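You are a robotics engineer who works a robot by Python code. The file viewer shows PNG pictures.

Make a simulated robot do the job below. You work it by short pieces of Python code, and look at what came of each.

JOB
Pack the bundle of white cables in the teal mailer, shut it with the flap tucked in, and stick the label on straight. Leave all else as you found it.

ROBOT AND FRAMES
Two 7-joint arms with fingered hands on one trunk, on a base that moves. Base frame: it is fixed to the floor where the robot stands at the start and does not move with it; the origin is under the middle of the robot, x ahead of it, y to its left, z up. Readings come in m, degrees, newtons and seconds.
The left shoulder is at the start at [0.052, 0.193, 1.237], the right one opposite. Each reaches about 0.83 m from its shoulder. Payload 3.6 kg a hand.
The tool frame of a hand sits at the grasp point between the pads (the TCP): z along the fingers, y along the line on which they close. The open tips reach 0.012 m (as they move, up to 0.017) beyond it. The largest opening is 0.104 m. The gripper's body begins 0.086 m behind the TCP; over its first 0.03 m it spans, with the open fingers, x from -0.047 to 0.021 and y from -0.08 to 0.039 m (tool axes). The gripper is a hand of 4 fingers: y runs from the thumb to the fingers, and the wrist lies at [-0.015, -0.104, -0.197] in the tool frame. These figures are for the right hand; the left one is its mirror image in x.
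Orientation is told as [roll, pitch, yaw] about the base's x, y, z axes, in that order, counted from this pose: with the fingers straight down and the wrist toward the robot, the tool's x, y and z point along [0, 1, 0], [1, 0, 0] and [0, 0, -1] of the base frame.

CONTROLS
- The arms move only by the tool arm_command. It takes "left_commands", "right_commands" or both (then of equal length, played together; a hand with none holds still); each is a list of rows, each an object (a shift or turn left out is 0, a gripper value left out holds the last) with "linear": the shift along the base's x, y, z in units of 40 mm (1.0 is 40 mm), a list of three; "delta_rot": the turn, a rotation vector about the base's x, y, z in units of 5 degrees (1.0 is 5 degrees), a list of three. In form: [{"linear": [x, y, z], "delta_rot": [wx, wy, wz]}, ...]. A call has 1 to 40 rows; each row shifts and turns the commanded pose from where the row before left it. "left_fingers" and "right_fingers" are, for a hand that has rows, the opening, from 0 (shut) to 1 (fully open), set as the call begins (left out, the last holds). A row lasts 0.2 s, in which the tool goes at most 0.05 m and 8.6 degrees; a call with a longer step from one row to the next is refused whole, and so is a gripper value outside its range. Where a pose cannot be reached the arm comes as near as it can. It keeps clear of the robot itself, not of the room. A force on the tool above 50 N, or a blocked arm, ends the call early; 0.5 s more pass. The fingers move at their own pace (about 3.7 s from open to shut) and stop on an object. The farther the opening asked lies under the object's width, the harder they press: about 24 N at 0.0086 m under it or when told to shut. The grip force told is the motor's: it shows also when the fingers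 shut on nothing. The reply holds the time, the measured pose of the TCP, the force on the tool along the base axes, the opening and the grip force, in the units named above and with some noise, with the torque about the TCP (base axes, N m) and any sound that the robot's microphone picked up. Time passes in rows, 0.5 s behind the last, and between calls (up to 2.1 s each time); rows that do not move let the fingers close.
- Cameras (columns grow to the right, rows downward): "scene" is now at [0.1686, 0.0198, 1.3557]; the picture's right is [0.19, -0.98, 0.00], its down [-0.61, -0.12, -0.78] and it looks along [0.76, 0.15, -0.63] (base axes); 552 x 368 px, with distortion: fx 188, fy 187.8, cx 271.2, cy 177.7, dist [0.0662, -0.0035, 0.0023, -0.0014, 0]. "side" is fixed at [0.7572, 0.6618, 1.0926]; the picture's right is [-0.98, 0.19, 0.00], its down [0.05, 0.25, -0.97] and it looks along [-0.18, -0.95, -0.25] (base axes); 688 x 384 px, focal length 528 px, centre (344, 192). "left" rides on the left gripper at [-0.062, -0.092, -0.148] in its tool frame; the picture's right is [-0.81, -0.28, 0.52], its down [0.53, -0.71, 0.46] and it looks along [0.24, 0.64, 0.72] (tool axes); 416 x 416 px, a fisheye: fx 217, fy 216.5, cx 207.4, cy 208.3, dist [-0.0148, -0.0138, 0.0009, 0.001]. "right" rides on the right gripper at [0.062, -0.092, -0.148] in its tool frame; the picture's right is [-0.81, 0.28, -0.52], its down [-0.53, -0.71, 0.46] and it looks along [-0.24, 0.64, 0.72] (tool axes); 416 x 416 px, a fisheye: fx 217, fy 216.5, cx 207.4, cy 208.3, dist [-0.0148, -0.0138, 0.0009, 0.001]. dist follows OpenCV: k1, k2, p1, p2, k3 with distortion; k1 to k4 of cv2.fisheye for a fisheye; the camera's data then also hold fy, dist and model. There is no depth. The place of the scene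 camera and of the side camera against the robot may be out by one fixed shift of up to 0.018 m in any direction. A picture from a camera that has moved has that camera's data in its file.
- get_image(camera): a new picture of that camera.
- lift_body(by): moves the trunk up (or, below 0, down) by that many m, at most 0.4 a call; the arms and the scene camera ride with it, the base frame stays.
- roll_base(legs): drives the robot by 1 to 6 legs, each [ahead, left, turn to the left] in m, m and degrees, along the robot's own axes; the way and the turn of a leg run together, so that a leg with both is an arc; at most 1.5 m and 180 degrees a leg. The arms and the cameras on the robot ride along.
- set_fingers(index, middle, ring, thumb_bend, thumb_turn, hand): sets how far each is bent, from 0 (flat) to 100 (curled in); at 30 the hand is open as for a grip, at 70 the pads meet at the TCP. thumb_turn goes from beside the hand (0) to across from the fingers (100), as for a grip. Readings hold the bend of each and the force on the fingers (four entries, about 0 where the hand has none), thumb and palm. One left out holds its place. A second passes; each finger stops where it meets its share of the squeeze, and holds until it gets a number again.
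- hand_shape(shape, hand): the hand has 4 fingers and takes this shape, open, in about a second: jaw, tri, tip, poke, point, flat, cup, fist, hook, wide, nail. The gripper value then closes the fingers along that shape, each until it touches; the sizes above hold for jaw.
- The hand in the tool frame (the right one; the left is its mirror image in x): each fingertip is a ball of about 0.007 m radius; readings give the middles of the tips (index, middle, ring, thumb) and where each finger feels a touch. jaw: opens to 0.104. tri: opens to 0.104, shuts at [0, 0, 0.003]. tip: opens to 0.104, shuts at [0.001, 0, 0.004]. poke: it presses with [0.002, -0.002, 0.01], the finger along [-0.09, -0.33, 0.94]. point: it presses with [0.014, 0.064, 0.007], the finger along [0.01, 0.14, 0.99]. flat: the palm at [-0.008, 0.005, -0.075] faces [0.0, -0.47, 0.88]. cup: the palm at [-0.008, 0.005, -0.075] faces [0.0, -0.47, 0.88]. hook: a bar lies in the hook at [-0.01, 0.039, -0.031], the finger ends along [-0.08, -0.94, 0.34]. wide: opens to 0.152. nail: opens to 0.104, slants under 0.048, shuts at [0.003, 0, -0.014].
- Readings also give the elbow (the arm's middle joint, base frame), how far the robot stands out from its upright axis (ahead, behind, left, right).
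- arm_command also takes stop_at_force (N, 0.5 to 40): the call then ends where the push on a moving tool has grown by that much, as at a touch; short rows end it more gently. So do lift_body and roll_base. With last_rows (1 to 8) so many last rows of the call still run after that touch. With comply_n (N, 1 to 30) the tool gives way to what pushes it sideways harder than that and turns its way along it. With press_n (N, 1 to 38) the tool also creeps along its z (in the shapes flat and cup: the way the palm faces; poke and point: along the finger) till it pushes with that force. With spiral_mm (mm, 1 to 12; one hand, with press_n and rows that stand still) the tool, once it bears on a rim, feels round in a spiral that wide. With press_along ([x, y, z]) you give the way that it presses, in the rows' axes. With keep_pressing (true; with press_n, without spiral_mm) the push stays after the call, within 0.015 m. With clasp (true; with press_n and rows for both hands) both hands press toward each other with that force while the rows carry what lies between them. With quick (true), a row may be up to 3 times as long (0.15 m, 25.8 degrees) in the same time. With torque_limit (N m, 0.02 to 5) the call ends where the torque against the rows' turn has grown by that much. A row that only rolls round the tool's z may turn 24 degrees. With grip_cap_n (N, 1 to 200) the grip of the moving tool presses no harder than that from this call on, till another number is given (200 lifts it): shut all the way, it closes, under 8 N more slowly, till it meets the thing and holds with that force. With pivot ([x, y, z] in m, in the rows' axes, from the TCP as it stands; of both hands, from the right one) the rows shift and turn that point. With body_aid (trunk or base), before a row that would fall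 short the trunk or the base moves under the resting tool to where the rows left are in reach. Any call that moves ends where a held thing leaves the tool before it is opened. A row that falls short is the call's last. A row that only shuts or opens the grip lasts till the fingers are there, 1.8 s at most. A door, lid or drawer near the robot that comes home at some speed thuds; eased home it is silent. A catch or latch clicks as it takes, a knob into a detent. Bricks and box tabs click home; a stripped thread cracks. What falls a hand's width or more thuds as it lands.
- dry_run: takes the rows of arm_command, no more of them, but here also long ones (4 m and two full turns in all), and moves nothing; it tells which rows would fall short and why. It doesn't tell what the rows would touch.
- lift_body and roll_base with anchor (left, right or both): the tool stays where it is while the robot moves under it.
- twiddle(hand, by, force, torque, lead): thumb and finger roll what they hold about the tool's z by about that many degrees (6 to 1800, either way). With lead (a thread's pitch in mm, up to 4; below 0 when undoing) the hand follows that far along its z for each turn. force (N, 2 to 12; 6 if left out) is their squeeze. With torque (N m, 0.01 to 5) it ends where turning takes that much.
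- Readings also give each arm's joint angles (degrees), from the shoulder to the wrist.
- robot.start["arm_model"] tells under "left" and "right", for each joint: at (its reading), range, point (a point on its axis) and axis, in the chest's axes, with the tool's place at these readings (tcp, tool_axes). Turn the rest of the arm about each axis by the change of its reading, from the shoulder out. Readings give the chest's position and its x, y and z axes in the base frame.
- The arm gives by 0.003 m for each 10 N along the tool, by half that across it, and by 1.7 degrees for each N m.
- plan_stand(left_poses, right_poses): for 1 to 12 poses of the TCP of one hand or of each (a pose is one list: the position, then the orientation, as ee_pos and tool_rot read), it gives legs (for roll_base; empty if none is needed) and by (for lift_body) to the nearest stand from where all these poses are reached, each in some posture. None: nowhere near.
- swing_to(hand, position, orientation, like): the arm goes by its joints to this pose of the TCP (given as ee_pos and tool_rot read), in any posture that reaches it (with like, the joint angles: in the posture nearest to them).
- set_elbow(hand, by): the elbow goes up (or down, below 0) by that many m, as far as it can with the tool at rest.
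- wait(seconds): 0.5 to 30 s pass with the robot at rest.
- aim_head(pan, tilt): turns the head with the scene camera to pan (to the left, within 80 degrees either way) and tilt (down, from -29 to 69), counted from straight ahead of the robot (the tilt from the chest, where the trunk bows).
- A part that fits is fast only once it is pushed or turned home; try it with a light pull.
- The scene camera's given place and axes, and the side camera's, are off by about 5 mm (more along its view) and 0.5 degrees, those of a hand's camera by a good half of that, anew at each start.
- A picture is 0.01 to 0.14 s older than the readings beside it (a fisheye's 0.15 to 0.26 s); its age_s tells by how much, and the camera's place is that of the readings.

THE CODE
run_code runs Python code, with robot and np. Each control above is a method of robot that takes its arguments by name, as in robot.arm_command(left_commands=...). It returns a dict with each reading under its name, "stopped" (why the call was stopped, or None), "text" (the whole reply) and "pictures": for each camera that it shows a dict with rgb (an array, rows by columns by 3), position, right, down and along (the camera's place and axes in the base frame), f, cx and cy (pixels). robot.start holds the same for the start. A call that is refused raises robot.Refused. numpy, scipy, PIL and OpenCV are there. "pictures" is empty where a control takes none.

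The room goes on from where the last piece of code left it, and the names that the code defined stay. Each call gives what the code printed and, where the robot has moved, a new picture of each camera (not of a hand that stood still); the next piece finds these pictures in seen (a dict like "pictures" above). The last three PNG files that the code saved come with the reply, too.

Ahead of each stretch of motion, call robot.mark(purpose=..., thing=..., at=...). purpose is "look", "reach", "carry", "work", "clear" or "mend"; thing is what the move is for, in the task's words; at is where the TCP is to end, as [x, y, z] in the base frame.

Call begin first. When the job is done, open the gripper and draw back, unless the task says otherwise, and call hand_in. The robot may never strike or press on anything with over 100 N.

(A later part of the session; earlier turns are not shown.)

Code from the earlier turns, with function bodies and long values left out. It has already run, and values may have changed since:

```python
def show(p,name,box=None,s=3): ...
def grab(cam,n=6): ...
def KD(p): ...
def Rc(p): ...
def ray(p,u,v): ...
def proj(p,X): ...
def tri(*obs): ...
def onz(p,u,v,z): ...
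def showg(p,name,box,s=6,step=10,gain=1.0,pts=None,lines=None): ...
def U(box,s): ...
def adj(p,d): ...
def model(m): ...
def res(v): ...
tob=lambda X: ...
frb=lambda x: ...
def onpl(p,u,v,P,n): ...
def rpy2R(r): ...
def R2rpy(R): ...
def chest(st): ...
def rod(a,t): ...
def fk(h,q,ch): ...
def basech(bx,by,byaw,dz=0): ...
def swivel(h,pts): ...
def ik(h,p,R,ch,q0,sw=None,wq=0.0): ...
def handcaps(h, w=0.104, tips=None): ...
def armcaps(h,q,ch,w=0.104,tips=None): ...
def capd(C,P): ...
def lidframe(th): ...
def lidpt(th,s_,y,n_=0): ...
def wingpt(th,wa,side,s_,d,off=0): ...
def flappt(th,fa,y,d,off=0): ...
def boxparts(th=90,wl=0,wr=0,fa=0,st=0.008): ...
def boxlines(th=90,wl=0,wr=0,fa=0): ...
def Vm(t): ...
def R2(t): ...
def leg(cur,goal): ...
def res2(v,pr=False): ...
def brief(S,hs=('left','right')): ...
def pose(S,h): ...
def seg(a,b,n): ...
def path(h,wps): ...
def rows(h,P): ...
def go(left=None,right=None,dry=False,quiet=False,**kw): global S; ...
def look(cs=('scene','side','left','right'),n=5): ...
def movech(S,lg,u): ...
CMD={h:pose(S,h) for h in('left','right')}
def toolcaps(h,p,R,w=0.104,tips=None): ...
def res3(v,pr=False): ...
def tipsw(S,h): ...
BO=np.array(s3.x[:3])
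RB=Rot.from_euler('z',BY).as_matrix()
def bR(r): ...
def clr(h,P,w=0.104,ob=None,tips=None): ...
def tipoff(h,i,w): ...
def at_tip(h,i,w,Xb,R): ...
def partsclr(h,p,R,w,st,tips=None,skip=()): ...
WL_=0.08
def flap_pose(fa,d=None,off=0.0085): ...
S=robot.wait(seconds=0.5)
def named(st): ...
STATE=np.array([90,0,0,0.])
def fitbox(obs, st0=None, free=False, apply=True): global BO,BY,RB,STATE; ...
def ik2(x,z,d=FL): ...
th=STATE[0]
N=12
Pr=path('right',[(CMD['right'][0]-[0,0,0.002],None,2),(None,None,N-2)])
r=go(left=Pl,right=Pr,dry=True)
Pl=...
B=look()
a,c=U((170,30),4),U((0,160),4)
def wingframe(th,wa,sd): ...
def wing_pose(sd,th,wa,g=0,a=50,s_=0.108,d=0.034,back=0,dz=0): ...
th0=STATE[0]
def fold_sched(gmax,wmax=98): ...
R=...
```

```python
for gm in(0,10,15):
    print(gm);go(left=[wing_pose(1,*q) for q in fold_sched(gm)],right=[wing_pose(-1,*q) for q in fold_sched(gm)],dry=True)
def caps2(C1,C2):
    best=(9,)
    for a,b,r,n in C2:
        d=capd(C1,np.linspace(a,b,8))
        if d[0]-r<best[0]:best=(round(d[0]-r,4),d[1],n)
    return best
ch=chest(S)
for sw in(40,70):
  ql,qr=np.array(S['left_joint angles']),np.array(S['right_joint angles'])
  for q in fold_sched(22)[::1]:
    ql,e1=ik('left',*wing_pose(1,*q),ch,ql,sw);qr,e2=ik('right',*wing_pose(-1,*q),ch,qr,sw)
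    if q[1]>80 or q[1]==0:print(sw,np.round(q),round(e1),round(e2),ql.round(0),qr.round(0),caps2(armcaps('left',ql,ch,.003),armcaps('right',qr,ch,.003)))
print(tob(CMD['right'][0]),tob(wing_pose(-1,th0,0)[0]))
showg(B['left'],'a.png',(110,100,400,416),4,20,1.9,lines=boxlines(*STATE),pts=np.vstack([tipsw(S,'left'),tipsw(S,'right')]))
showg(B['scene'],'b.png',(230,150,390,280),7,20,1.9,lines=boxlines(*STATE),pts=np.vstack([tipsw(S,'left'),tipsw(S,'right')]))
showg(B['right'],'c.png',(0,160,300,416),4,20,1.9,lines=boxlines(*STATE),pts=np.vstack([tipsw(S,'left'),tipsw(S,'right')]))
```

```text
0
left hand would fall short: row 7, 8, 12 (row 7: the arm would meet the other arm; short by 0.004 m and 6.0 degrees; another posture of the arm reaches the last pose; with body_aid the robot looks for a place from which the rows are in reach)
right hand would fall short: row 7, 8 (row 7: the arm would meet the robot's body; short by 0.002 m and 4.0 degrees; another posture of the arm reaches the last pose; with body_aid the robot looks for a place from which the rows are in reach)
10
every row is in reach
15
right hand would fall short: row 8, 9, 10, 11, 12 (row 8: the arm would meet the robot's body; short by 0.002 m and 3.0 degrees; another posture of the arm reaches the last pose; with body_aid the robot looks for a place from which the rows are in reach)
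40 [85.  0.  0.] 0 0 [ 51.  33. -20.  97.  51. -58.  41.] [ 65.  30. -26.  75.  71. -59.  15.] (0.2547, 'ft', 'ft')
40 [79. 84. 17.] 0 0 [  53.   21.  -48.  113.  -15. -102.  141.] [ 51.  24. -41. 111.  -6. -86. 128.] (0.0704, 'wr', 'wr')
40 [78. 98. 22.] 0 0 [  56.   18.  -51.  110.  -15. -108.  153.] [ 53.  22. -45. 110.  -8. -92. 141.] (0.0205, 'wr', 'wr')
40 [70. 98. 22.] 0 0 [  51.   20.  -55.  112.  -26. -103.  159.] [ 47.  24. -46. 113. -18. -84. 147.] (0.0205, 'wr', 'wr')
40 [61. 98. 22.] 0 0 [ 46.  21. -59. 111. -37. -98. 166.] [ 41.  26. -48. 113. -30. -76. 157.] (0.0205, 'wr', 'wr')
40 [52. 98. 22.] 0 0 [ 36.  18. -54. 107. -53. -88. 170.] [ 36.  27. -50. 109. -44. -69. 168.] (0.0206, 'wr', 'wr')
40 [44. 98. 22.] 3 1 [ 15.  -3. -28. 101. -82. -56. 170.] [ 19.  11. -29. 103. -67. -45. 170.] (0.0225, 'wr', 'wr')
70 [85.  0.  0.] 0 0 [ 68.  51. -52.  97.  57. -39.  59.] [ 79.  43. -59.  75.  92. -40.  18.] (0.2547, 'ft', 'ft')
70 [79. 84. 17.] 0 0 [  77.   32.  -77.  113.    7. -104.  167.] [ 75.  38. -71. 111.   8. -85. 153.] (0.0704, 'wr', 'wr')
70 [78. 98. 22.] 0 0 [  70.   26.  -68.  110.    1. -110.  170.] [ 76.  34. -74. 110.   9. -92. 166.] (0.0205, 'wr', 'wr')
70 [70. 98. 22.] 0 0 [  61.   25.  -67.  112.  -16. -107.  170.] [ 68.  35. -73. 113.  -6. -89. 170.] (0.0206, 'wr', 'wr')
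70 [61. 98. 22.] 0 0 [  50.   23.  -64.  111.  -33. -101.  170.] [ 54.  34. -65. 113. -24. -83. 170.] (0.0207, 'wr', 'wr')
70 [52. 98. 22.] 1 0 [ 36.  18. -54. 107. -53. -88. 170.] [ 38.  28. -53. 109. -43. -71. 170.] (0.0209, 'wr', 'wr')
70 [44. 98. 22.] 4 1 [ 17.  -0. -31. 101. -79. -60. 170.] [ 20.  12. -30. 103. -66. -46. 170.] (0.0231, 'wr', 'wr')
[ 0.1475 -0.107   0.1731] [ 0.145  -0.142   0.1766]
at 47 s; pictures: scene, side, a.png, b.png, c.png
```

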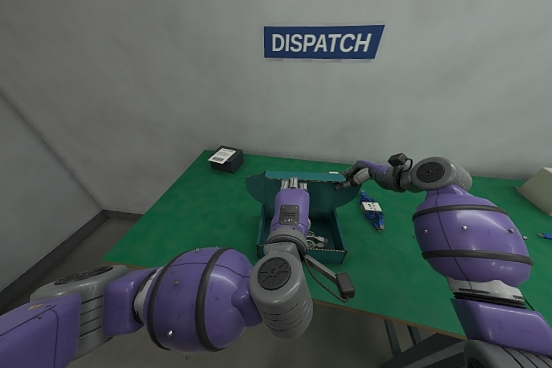

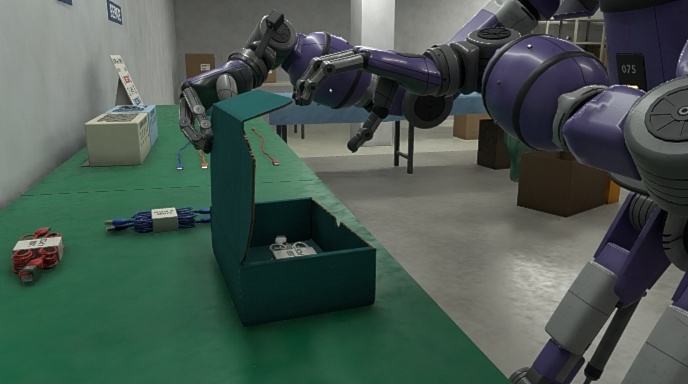

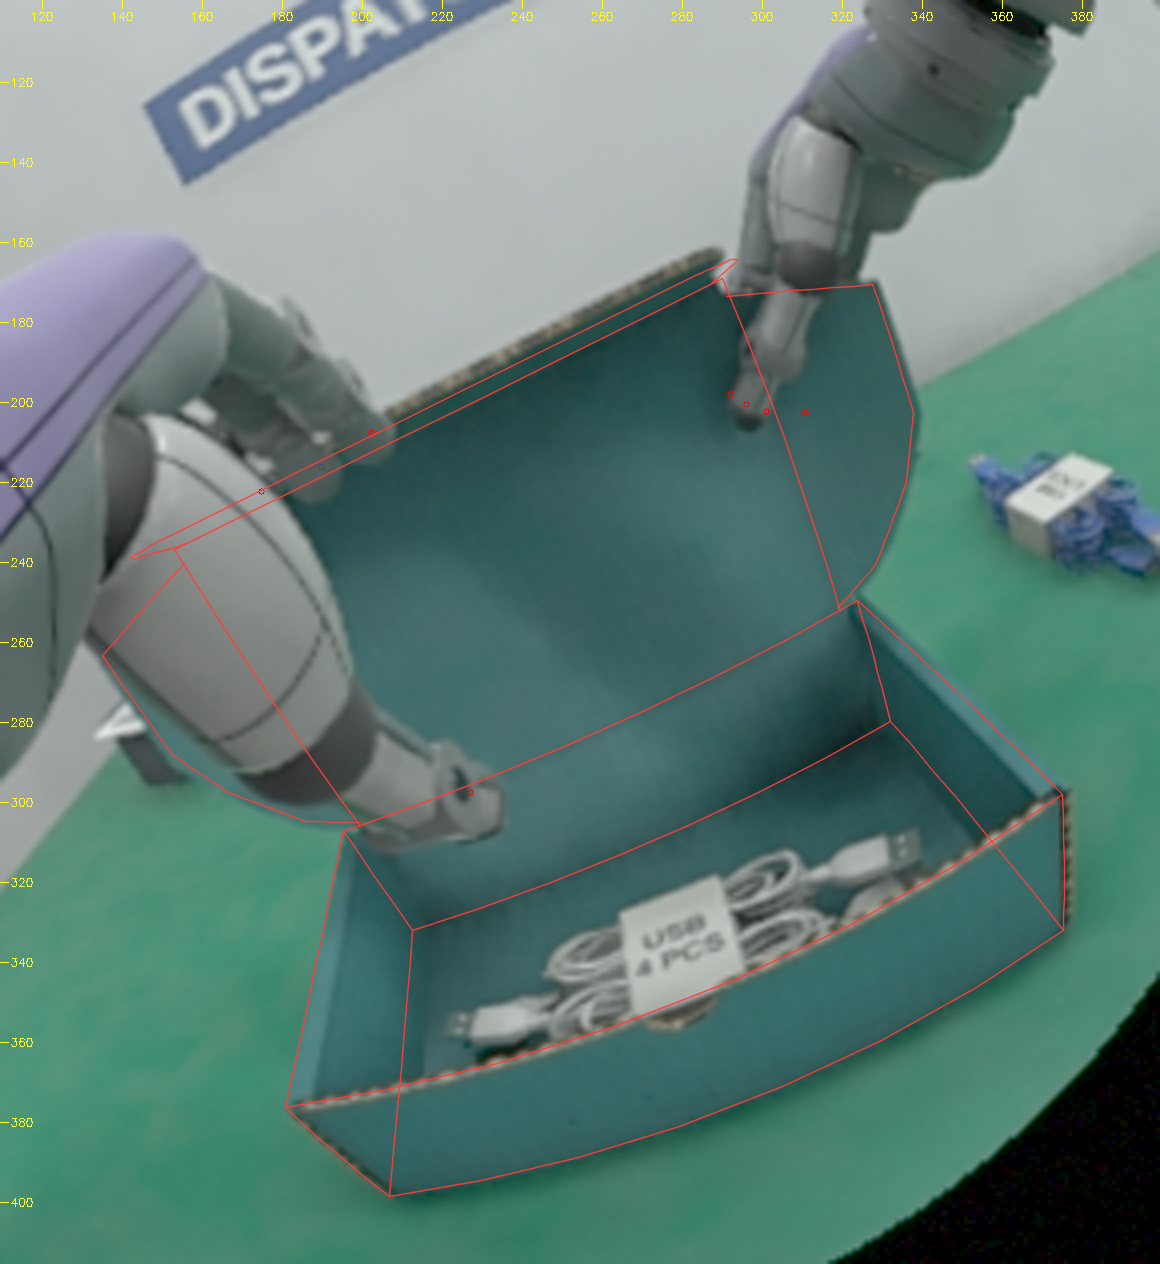

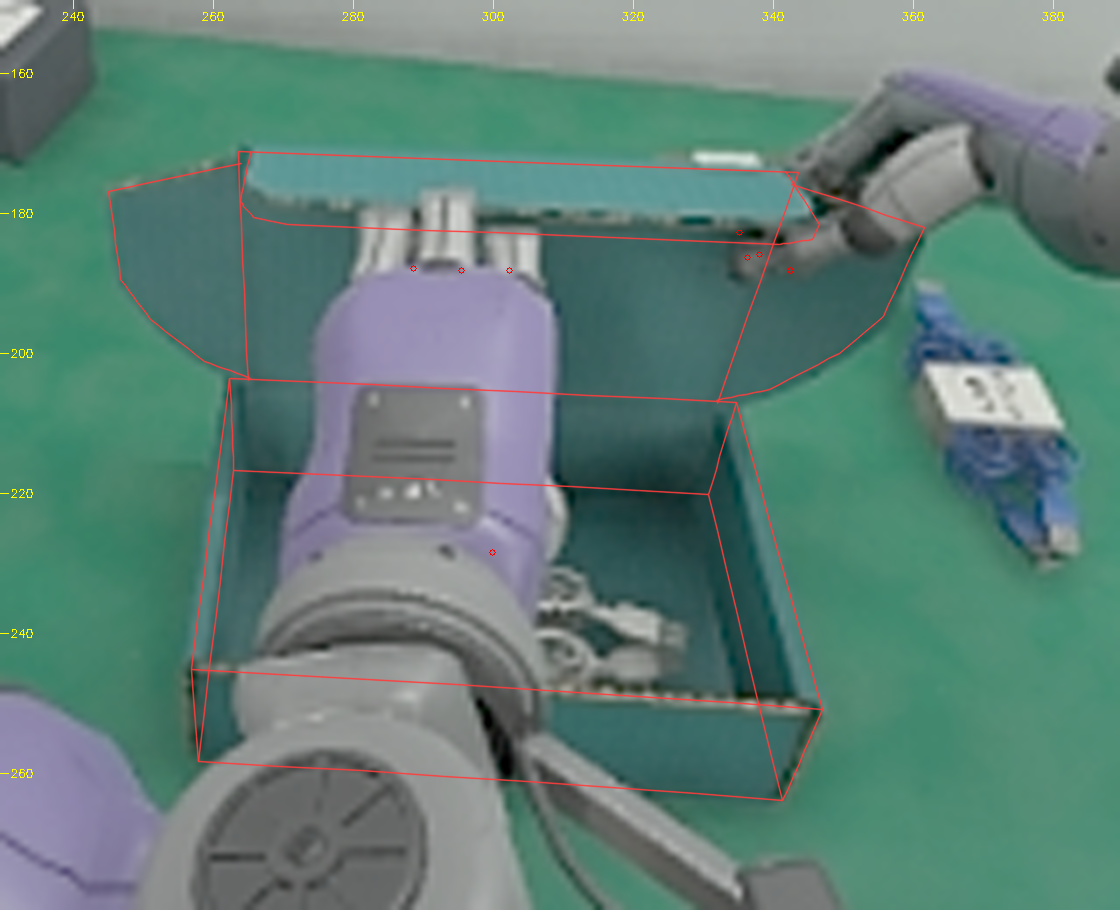

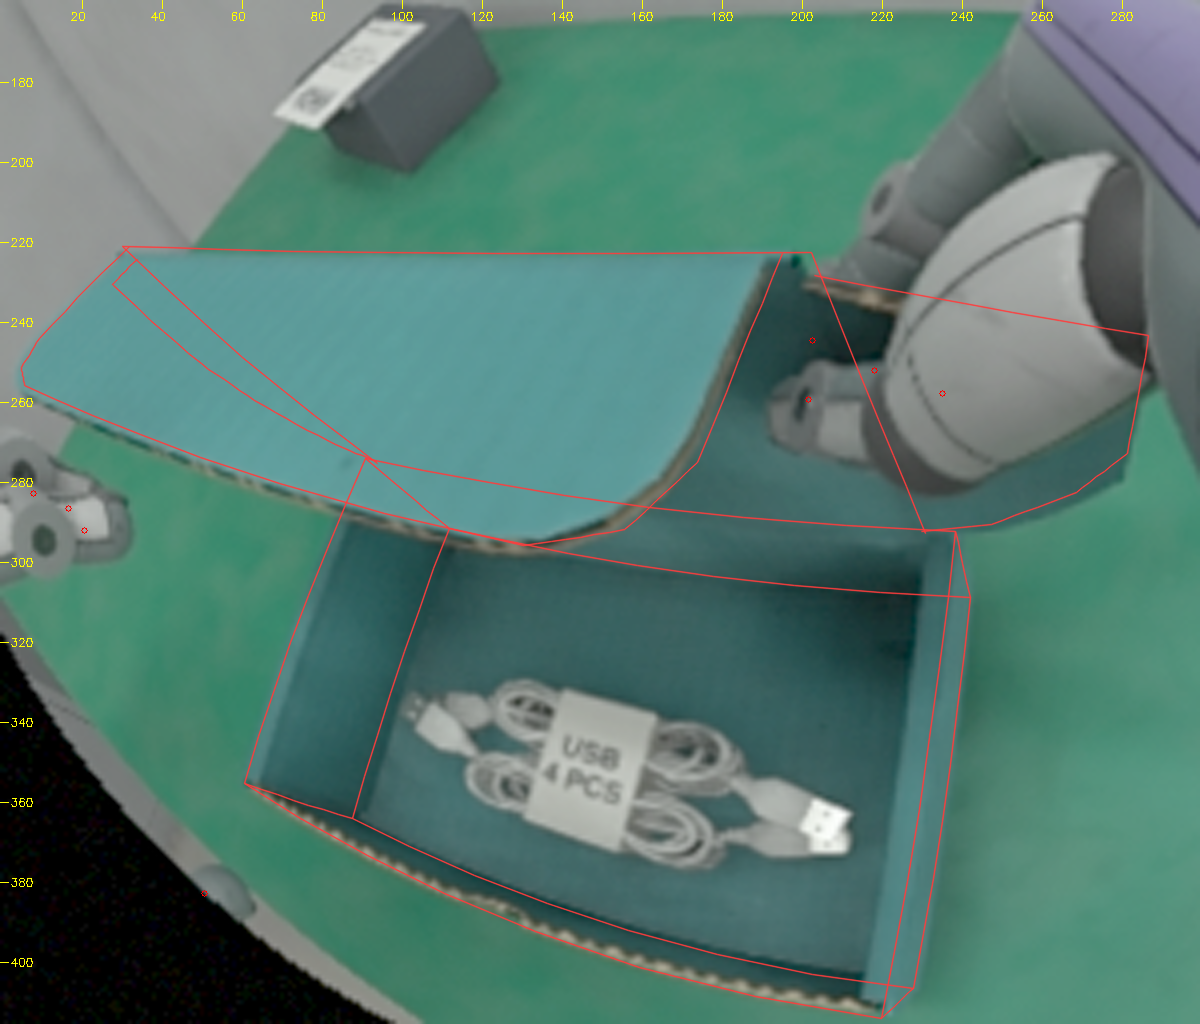

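```python
STATE=np.array([86,0,0,68.]);th0=86;OB=np.vstack(list(boxparts(*STATE,st=.005).values()))
WLp,WRp=wing_pose(1,th0,0),wing_pose(-1,th0,0,d=0.032)
Pl=path('left',[(frb([0.02,0.13,0.22]),bR((-28,-22,0)),4),(frb([0.085,0.2,0.24]),WLp[1],3),(*wing_pose(1,th0,0,back=.062),3),(*WLp,4)])
Pr=path('right',[(None,None,7),(*WRp,5),(None,None,2)])
c=[capd(toolcaps('left',p,R,max(.024,.078-.0056*i)),OB) for i,(p,R) in enumerate(Pl)];print(c,clr('right',Pr[6:],.02))
r=go(left=Pl,right=Pr,dry=True)
if min(c)[0]>0.004 and 'every row is in reach' in r['text']:
    robot.mark(purpose='reach',thing='side wings of the teal mailer',at=WLp[0].tolist())
    go(left=Pl,right=Pr,left_fingers=0.22,right_fingers=0.2)
    B=look();pts=np.vstack([tipsw(S,'left'),tipsw(S,'right')])
    showg(B['side'],'a.png',(150,30,400,340),4,20,1.8,lines=boxlines(*STATE),pts=pts);showg(B['left'],'b.png',(116,160,416,416),4,20,1.9,lines=boxlines(*STATE),pts=pts);showg(B['right'],'c.png',(0,160,300,416),4,20,1.9,lines=boxlines(*STATE),pts=pts)
```

```text
[(0.0157, 'ft'), (0.0139, 'ft'), (0.0157, 'ft'), (0.0252, 'ft'), (0.0329, 'ft'), (0.0555, 'ft'), (0.0576, 'ft'), (0.0438, 'ft'), (0.0338, 'ft'), (0.0307, 'ft'), (0.0177, 'ft'), (0.0116, 'ft'), (0.0115, 'ft'), (0.0115, 'ft')] [(0.0077, 'ft'), (0.0086, 'ft'), (0.009, 'ft'), (0.0094, 'ft'), (0.0095, 'ft'), (0.0095, 'ft'), (0.0095, 'ft'), (0.0095, 'ft')]
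every row is in reach
t 50.1 stopped None base [0.1634, -0.0329, 3.1]
left p [0.7536, 0.1478, 0.9781] r [-40.1, -3.8, 10.1] F [-0.4, -0.3, -1.2] w 0.0227 g 0.2 ff [0.0, 0.0, 0.1, 0.0, 0.0, 0.1] q [72.3, 52.7, -58.2, 96.9, 59.6, -36.6, 61.0] sw 74
right p [0.8077, -0.1278, 0.9789] r [39.8, -3.8, 10.4] F [0.1, -0.4, -0.4] w 0.0201 g 0.1 ff [0.0, 0.0, 0.0, 0.1, 0.0, 0.0] q [61.4, 17.3, -7.0, 74.8, 56.1, -71.5, 9.1] sw 18
  > left joints allow a turn about the tool's z of: [10.0, -140.0]
  > right joints allow a turn about the tool's z of: [110.0, -50.0]
  > stops so far: 1
at 50 s; pictures: scene, right, left, side, a.png, b.png, c.png
```

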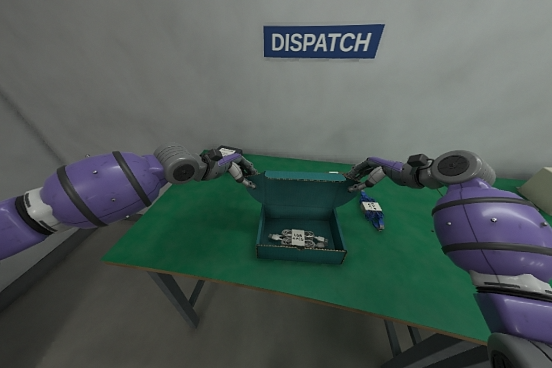

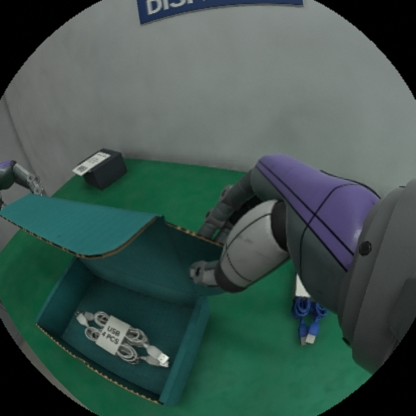

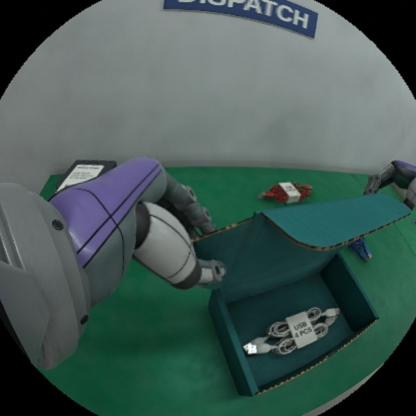

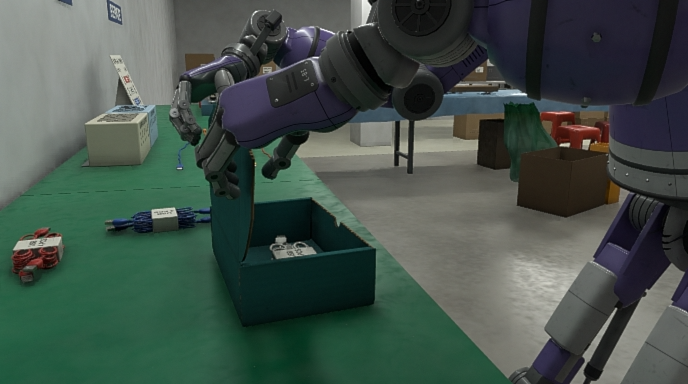

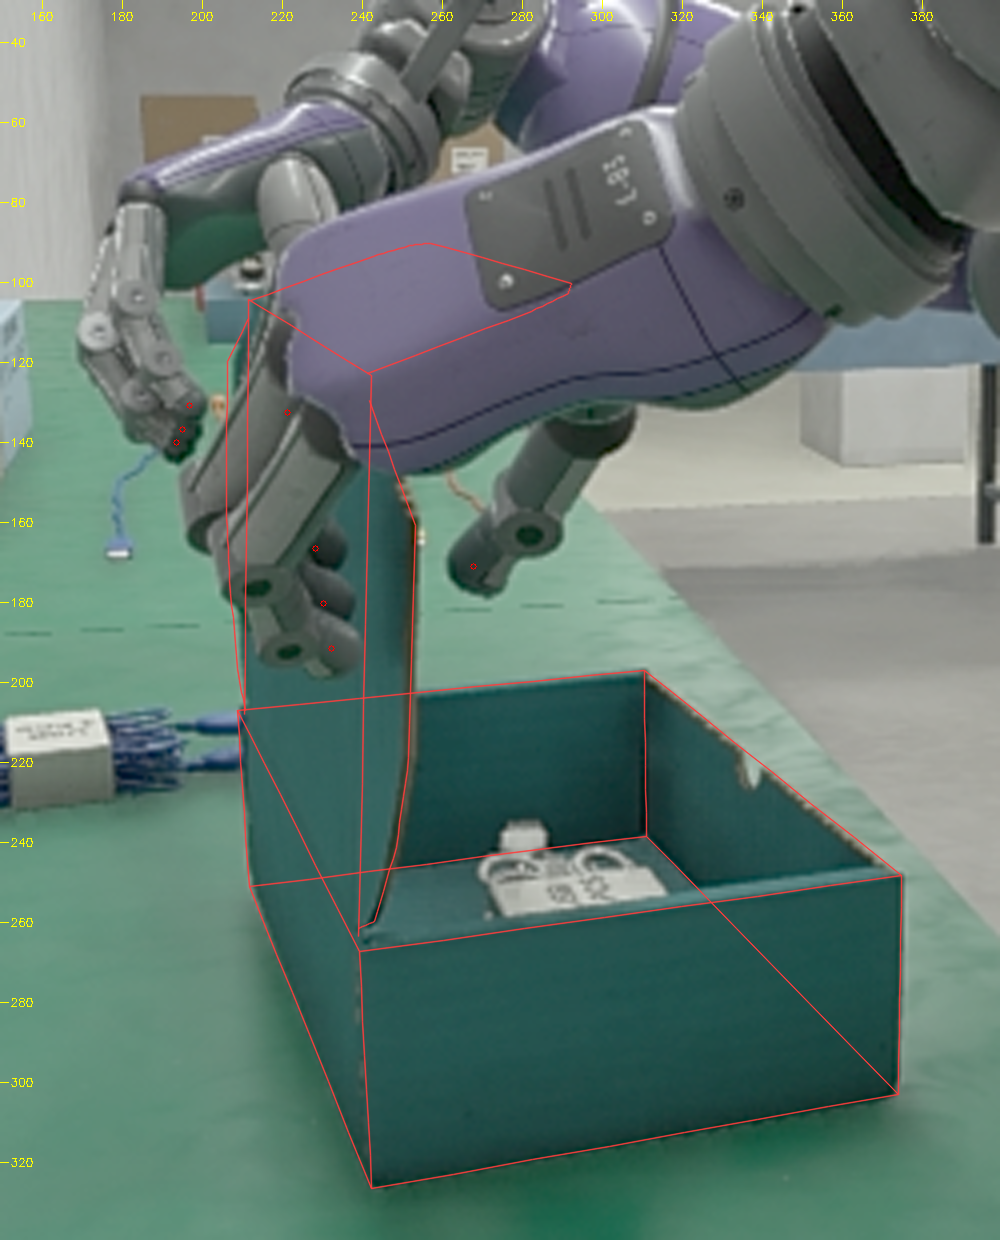

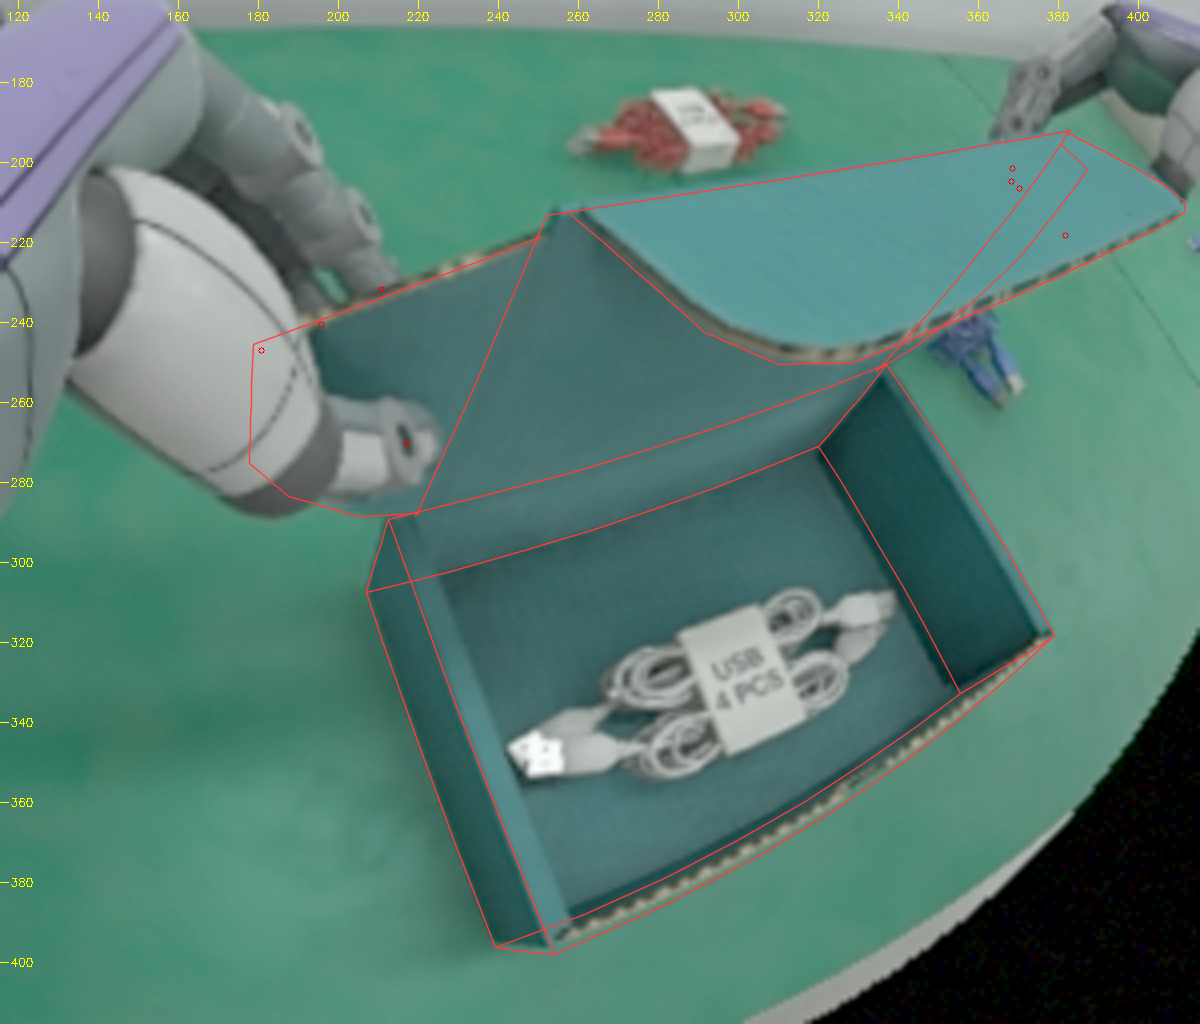

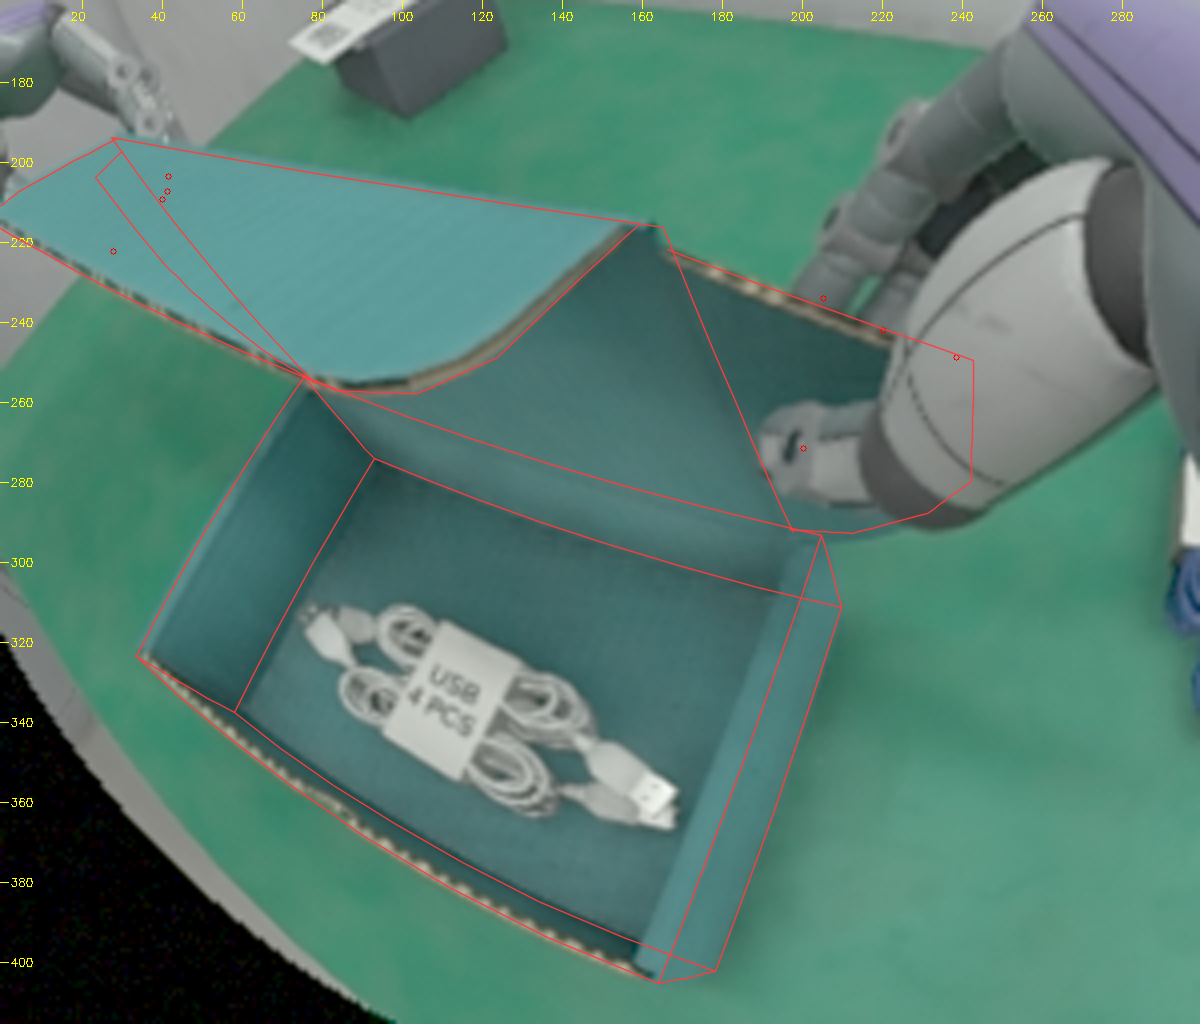

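```python
sch=[(83,4),(80,10),(78,17),(77,24),(76,31),(76,38),(76,45),(76,52),(76,59),(76,66)]
gl=lambda w:18*np.clip((w-30)/36,0,1);gr=lambda w:20*np.clip((w-40)/58,0,1)
Pl=[wing_pose(1,t,w,gl(w),dz=-.0015) for t,w in sch];Pr=[wing_pose(-1,t,w,gr(w),d=.032,dz=-.0015) for t,w in sch]
rest=[wing_pose(-1,t,w,gr(w),d=.032) for t,w in[(76,82),(76,98),(68,98),(60,98),(52,98),(45,98)]]
r=go(left=Pl+[Pl[-1]]*6,right=Pr+rest,dry=True)
if 'every row is in reach' in r['text']:
    robot.mark(purpose='work',thing='side wings of the teal mailer',at=Pl[-1][0].tolist())
    go(left=path('left',[(None,None,3)]),right=path('right',[(None,None,3)]),left_fingers=0,right_fingers=0,grip_cap_n=13)
    if min(S['left_finger forces'][4],S['right_finger forces'][4])>6:
        go(left=Pl,right=Pr,stop_at_force=25);STATE=np.array([76,66,66,68.])
    def show3(sb=(150,30,420,340),lb=(116,130,416,416),rb=(0,130,300,416),lines=True):
        global B
        B=look();pts=np.vstack([tipsw(S,'left'),tipsw(S,'right')]);L=boxlines(*STATE) if lines else None
        showg(B['side'],'a.png',sb,4,20,1.8,lines=L,pts=pts);showg(B['left'],'b.png',lb,4,20,1.9,lines=L,pts=pts);showg(B['right'],'c.png',rb,4,20,1.9,lines=L,pts=pts)
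    show3()
```

```text
every row is in reach
t 51.7 stopped None base [0.1634, -0.0329, 3.1]
left p [0.7537, 0.1481, 0.9785] r [-40.1, -4.0, 10.2] F [-0.4, 0.6, -0.1] w 0.0 g 12.9 ff [8.3, 2.0, 2.4, 0.0, 12.2, 0.0] q [72.3, 52.7, -58.2, 96.9, 59.6, -36.6, 61.0] sw 74
right p [0.8075, -0.1273, 0.9785] r [39.8, -3.9, 10.7] F [-0.8, -0.5, -0.6] w 0.0009 g 13.2 ff [6.3, 1.7, 3.4, 0.1, 11.3, 0.1] q [61.4, 17.2, -7.0, 74.8, 56.2, -71.4, 9.0] sw 18
  > left_mean force: [0.41, 0.09, 0.11]
  > left_touch: [[-0.0064, 0.0003, 0.0038], [0.0099, 0.0, 0.0022], [0.0273, -0.0019, 0.0018], [0.0003, -0.0024, 0.0027]]
  > right_mean force: [0.12, 0.3, 0.07]
  > right_touch: [[0.0065, 0.0018, 0.004], [-0.011, -0.0005, 0.0032], [-0.0282, -0.0005, 0.0013], [-0.0004, -0.0023, 0.0019]]
  > left joints allow a turn about the tool's z of: [10.0, -140.0]
  > right joints allow a turn about the tool's z of: [110.0, -50.0]
  > stops so far: 1
t 54.8 stopped None base [0.1634, -0.0329, 3.1]
left p [0.7099, 0.123, 0.9677] r [-53.1, 4.7, 62.9] F [-0.7, 2.0, 3.2] w 0.0 g 13.6 ff [8.2, 3.3, 6.6, 0.0, 15.4, 0.0] q [42.9, 28.9, -38.1, 119.9, -9.8, -81.8, 124.1] sw 40
right p [0.7586, -0.1194, 0.9681] r [52.5, -0.4, -49.1] F [1.3, -1.0, 1.9] w 0.0009 g 12.5 ff [7.0, 2.9, 3.8, 0.0, 11.2, 0.0] q [33.9, 3.6, -13.3, 112.7, -13.8, -66.2, 85.1] sw 7
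  > left_touch: [[-0.0049, -0.0002, 0.0047], [0.0114, 0.0005, 0.0056], [0.0282, 0.0002, 0.0024], [-0.0002, -0.0043, 0.0005]]
  > right_touch: [[0.006, 0.0024, 0.0042], [-0.0096, 0.0011, 0.0048], [-0.0271, -0.0005, 0.0014], [0.0004, -0.0022, 0.0017]]
  > left joints allow a turn about the tool's z of: [350.0, -80.0]
  > right joints allow a turn about the tool's z of: [90.0, -350.0]
  > stops so far: 1
at 55 s; pictures: scene, right, left, side, a.png, b.png, c.png
```

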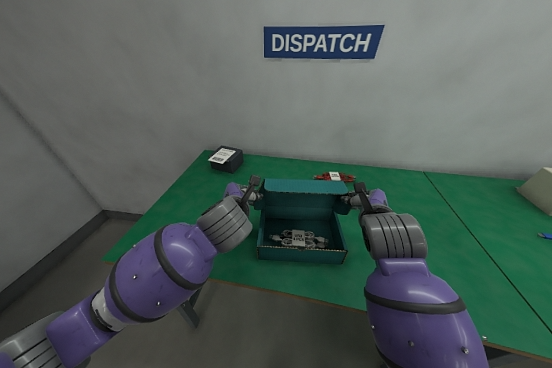

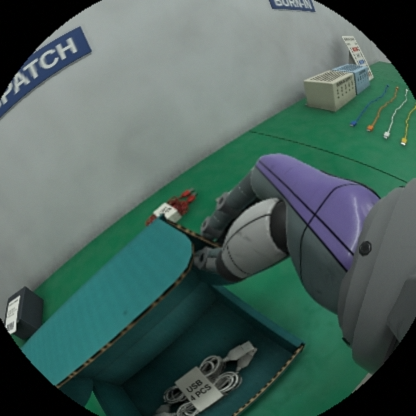

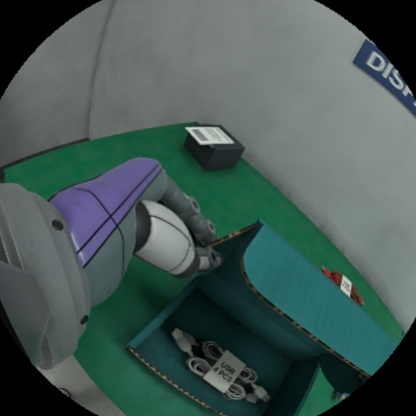

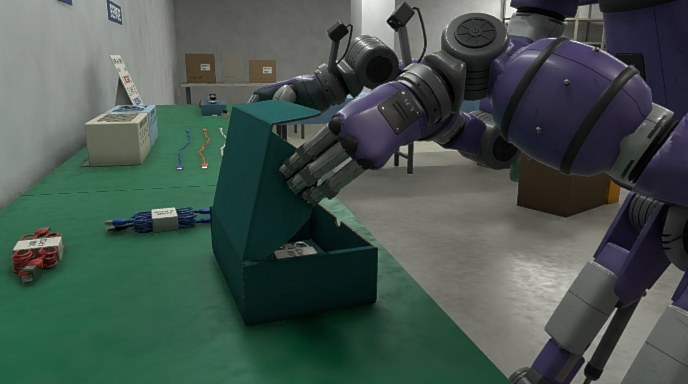

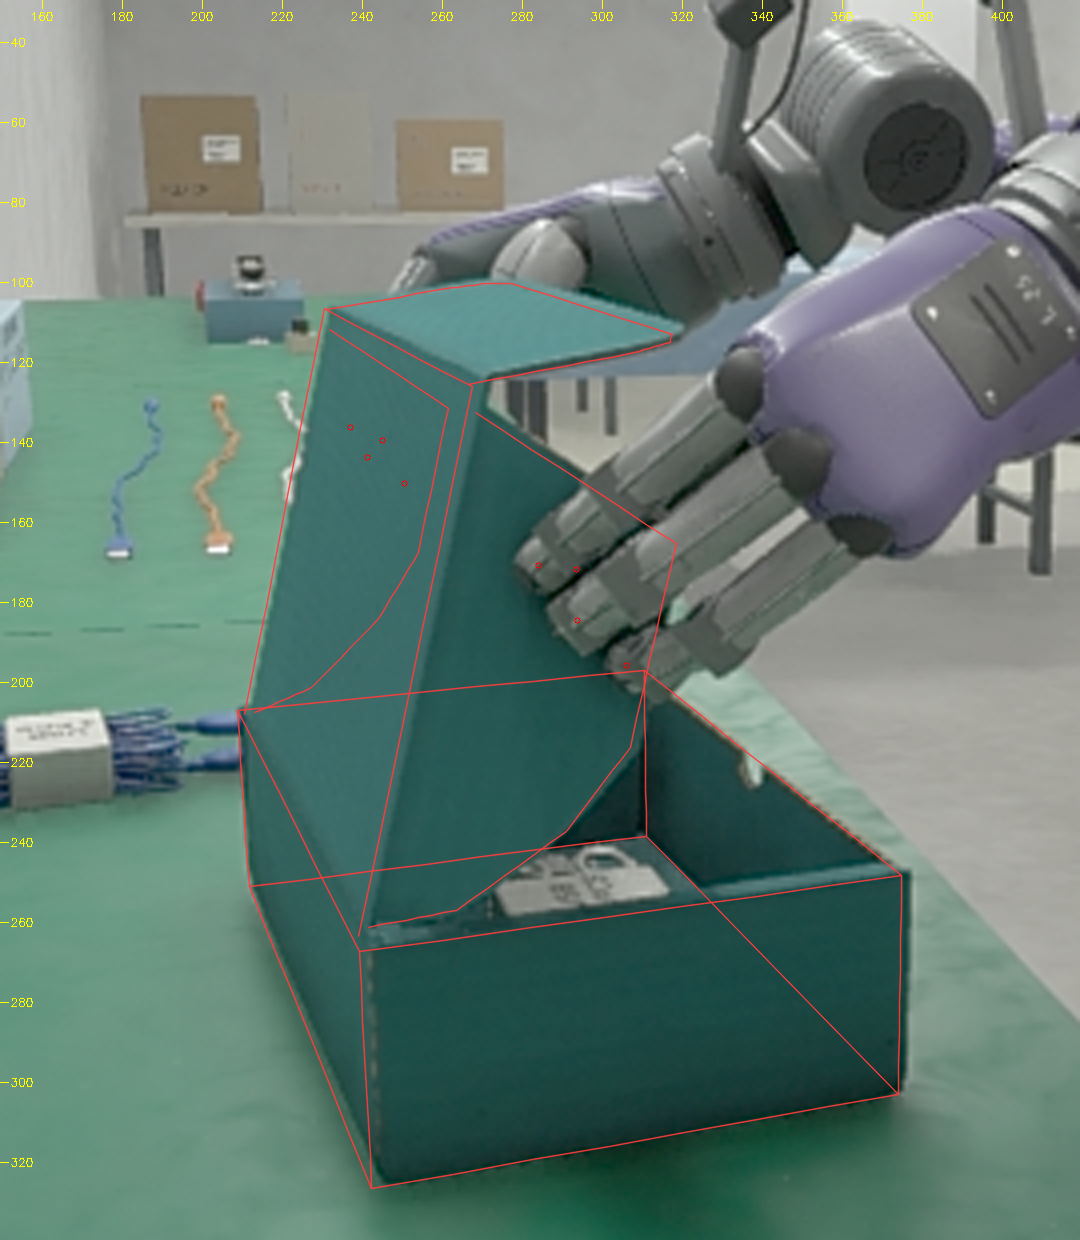

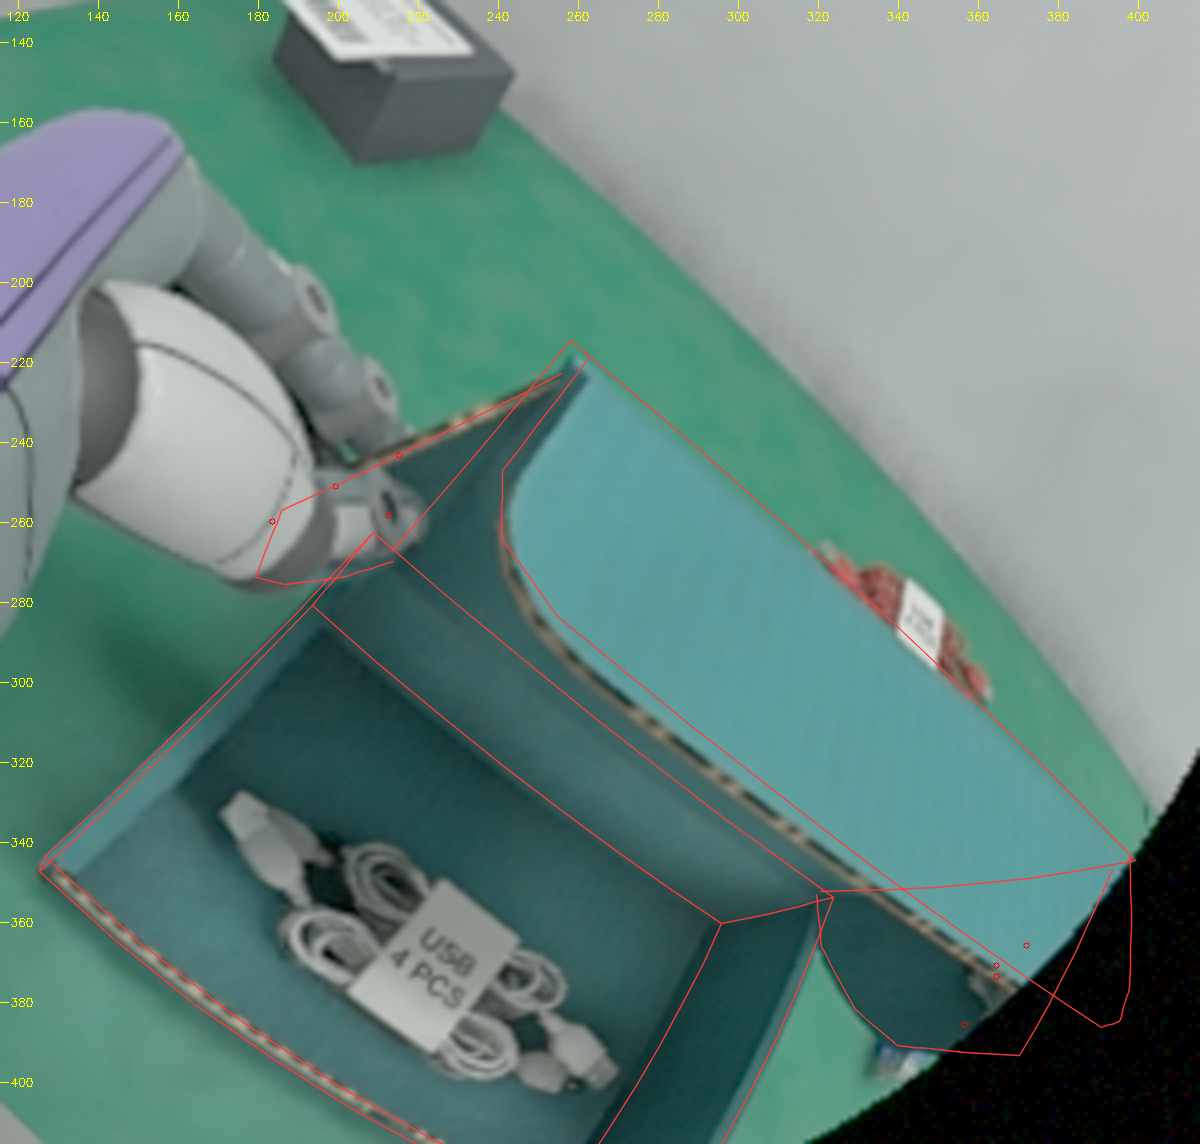

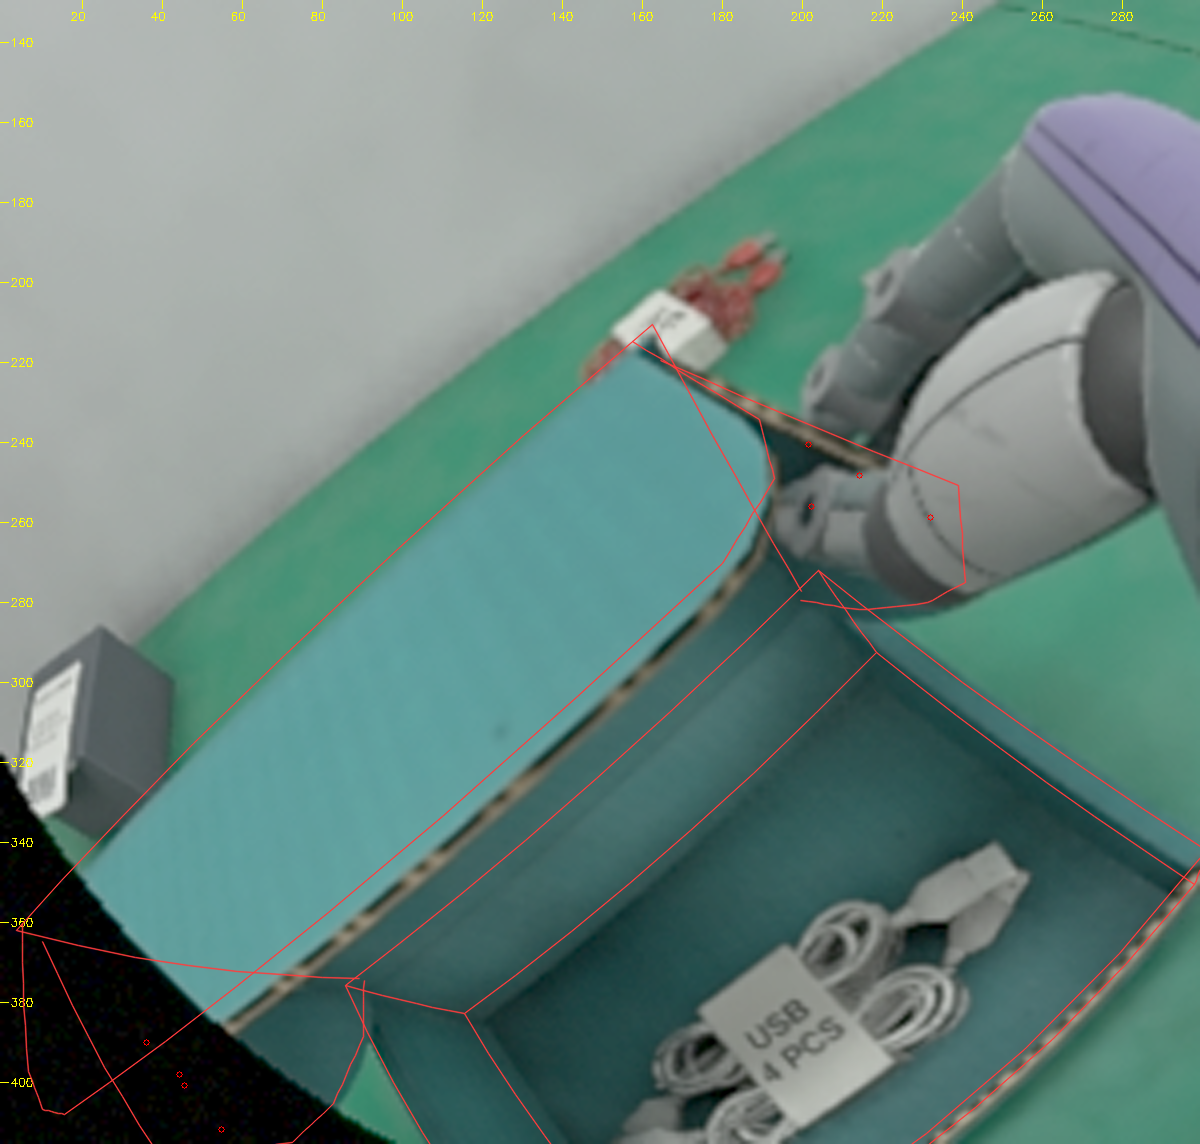

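```python
BO=BO+RB@[-0.0015,0,0]
def push_pose(th,wa,g,w,a=50,s_=0.097,d=0.040,off=0.0078):
    R=wing_pose(1,th,wa,g,a)[1];return at_tip('left',1,w,wingpt(th,wa,1,s_,d,off),R)
print(tob(tipsw(S,'left'))[1],wingpt(76,66,1,.097,.040,.0078))
WO=0.042;N=9
sch=[(76,66+34*u,u) for u in np.arange(1,N+1)/N];ws=[np.clip(.0056*(i+1)-.003,0,WO) for i in range(N)]
Pl=[push_pose(t,w,18+37*u,o,s_=.097-.002*u,d=.040-.002*u) for (t,w,u),o in zip(sch,ws)]
Pr=[wing_pose(-1,t,w,gr(w),d=.032,dz=-.0015) for t,w,u in sch]
for (t,w,u),o,P in list(zip(sch,ws,Pl))[::2]:print(partsclr('left',*P,o,(t,w,w,68)))
low=np.linspace(76,45,7)[1:]
Ll=[push_pose(t,100,55,WO,a=50+8*(76-t)/31,s_=.095,d=.038) for t in low];Lr=[wing_pose(-1,t,100,20,d=.032,dz=-.0015) for t in low]
print(partsclr('left',*Ll[-1],WO,(45,100,100,68)),partsclr('right',*Lr[-1],.003,(45,100,100,68)))
ql,qr=np.array(S['left_joint angles']),np.array(S['right_joint angles']);mn=9
for a_,b_ in zip(Pl+Ll,Pr+Lr):
    ql,e1=ik('left',*a_,ch,ql);qr,e2=ik('right',*b_,ch,qr);mn=min(mn,caps2(armcaps('left',ql,ch,WO),armcaps('right',qr,ch,.003))[0])
print(mn,ql,qr)
r=go(left=Pl+Ll,right=Pr+Lr,dry=True)
if 'every row is in reach' in r['text'] and mn>.03:
    go(left=Pl,right=Pr,left_fingers=WO/.104);STATE=np.array([76,100,100,68.]);show3()
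```

```text
[0.0986 0.131  0.1546] [0.0978 0.1314 0.1549]
{'wl': (-0.0034, 't')}
{'wl': (0.0004, 'ft')}
{'flap': (0.0126, 't'), 'wl': (0.0004, 'ft')}
{'flap': (0.0113, 't'), 'wl': (0.0004, 'ft')}
{'flap': (0.0123, 't'), 'wl': (0.0005, 'ft')}
{'flap': (0.0028, 't'), 'wl': (0.0006, 'ft'), 'base': (0.0129, 'ft')} {'flap': (0.0081, 't'), 'wr': (-0.0027, 't'), 'base': (0.0134, 'f')}
0.1187 [ 11.007   16.8683 -23.3742 114.8599 -39.7865 -29.4066 152.3721] [ 12.8064  -9.7958 -12.4646 102.9362 -73.8369 -29.1692 157.8312]
every row is in reach
t 57.2 stopped None base [0.1634, -0.0329, 3.1]
left p [0.6964, 0.093, 0.9759] r [-69.3, 30.5, 60.4] F [-1.1, 4.1, -0.5] w 0.042 g 0.0 ff [0.7, 3.7, 0.0, 0.0, 0.0, 0.0] q [33.5, 24.8, -27.6, 123.4, 0.8, -70.8, 138.0] sw 32
right p [0.7508, -0.1033, 0.9675] r [55.9, 13.5, -72.8] F [3.8, -5.7, 3.5] w 0.0001 g 12.6 ff [9.8, 3.5, 4.4, 0.1, 13.0, 0.1] q [38.9, 0.5, -24.2, 109.3, -30.1, -84.3, 119.6] sw 8
  > left_touch: [[-0.007, 0.0262, 0.0106], [0.0064, 0.0272, 0.0127], -, -]
  > right_touch: [[0.0046, 0.0035, 0.0053], [-0.0111, 0.0022, 0.0054], [-0.0267, 0.0009, 0.0015], [0.0006, -0.002, 0.0006]]
  > left joints allow a turn about the tool's z of: [70.0, -90.0]
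  > right joints allow a turn about the tool's z of: [60.0, -360.0]
  > stops so far: 1
at 57 s; pictures: scene, right, left, side, a.png, b.png, c.png
```

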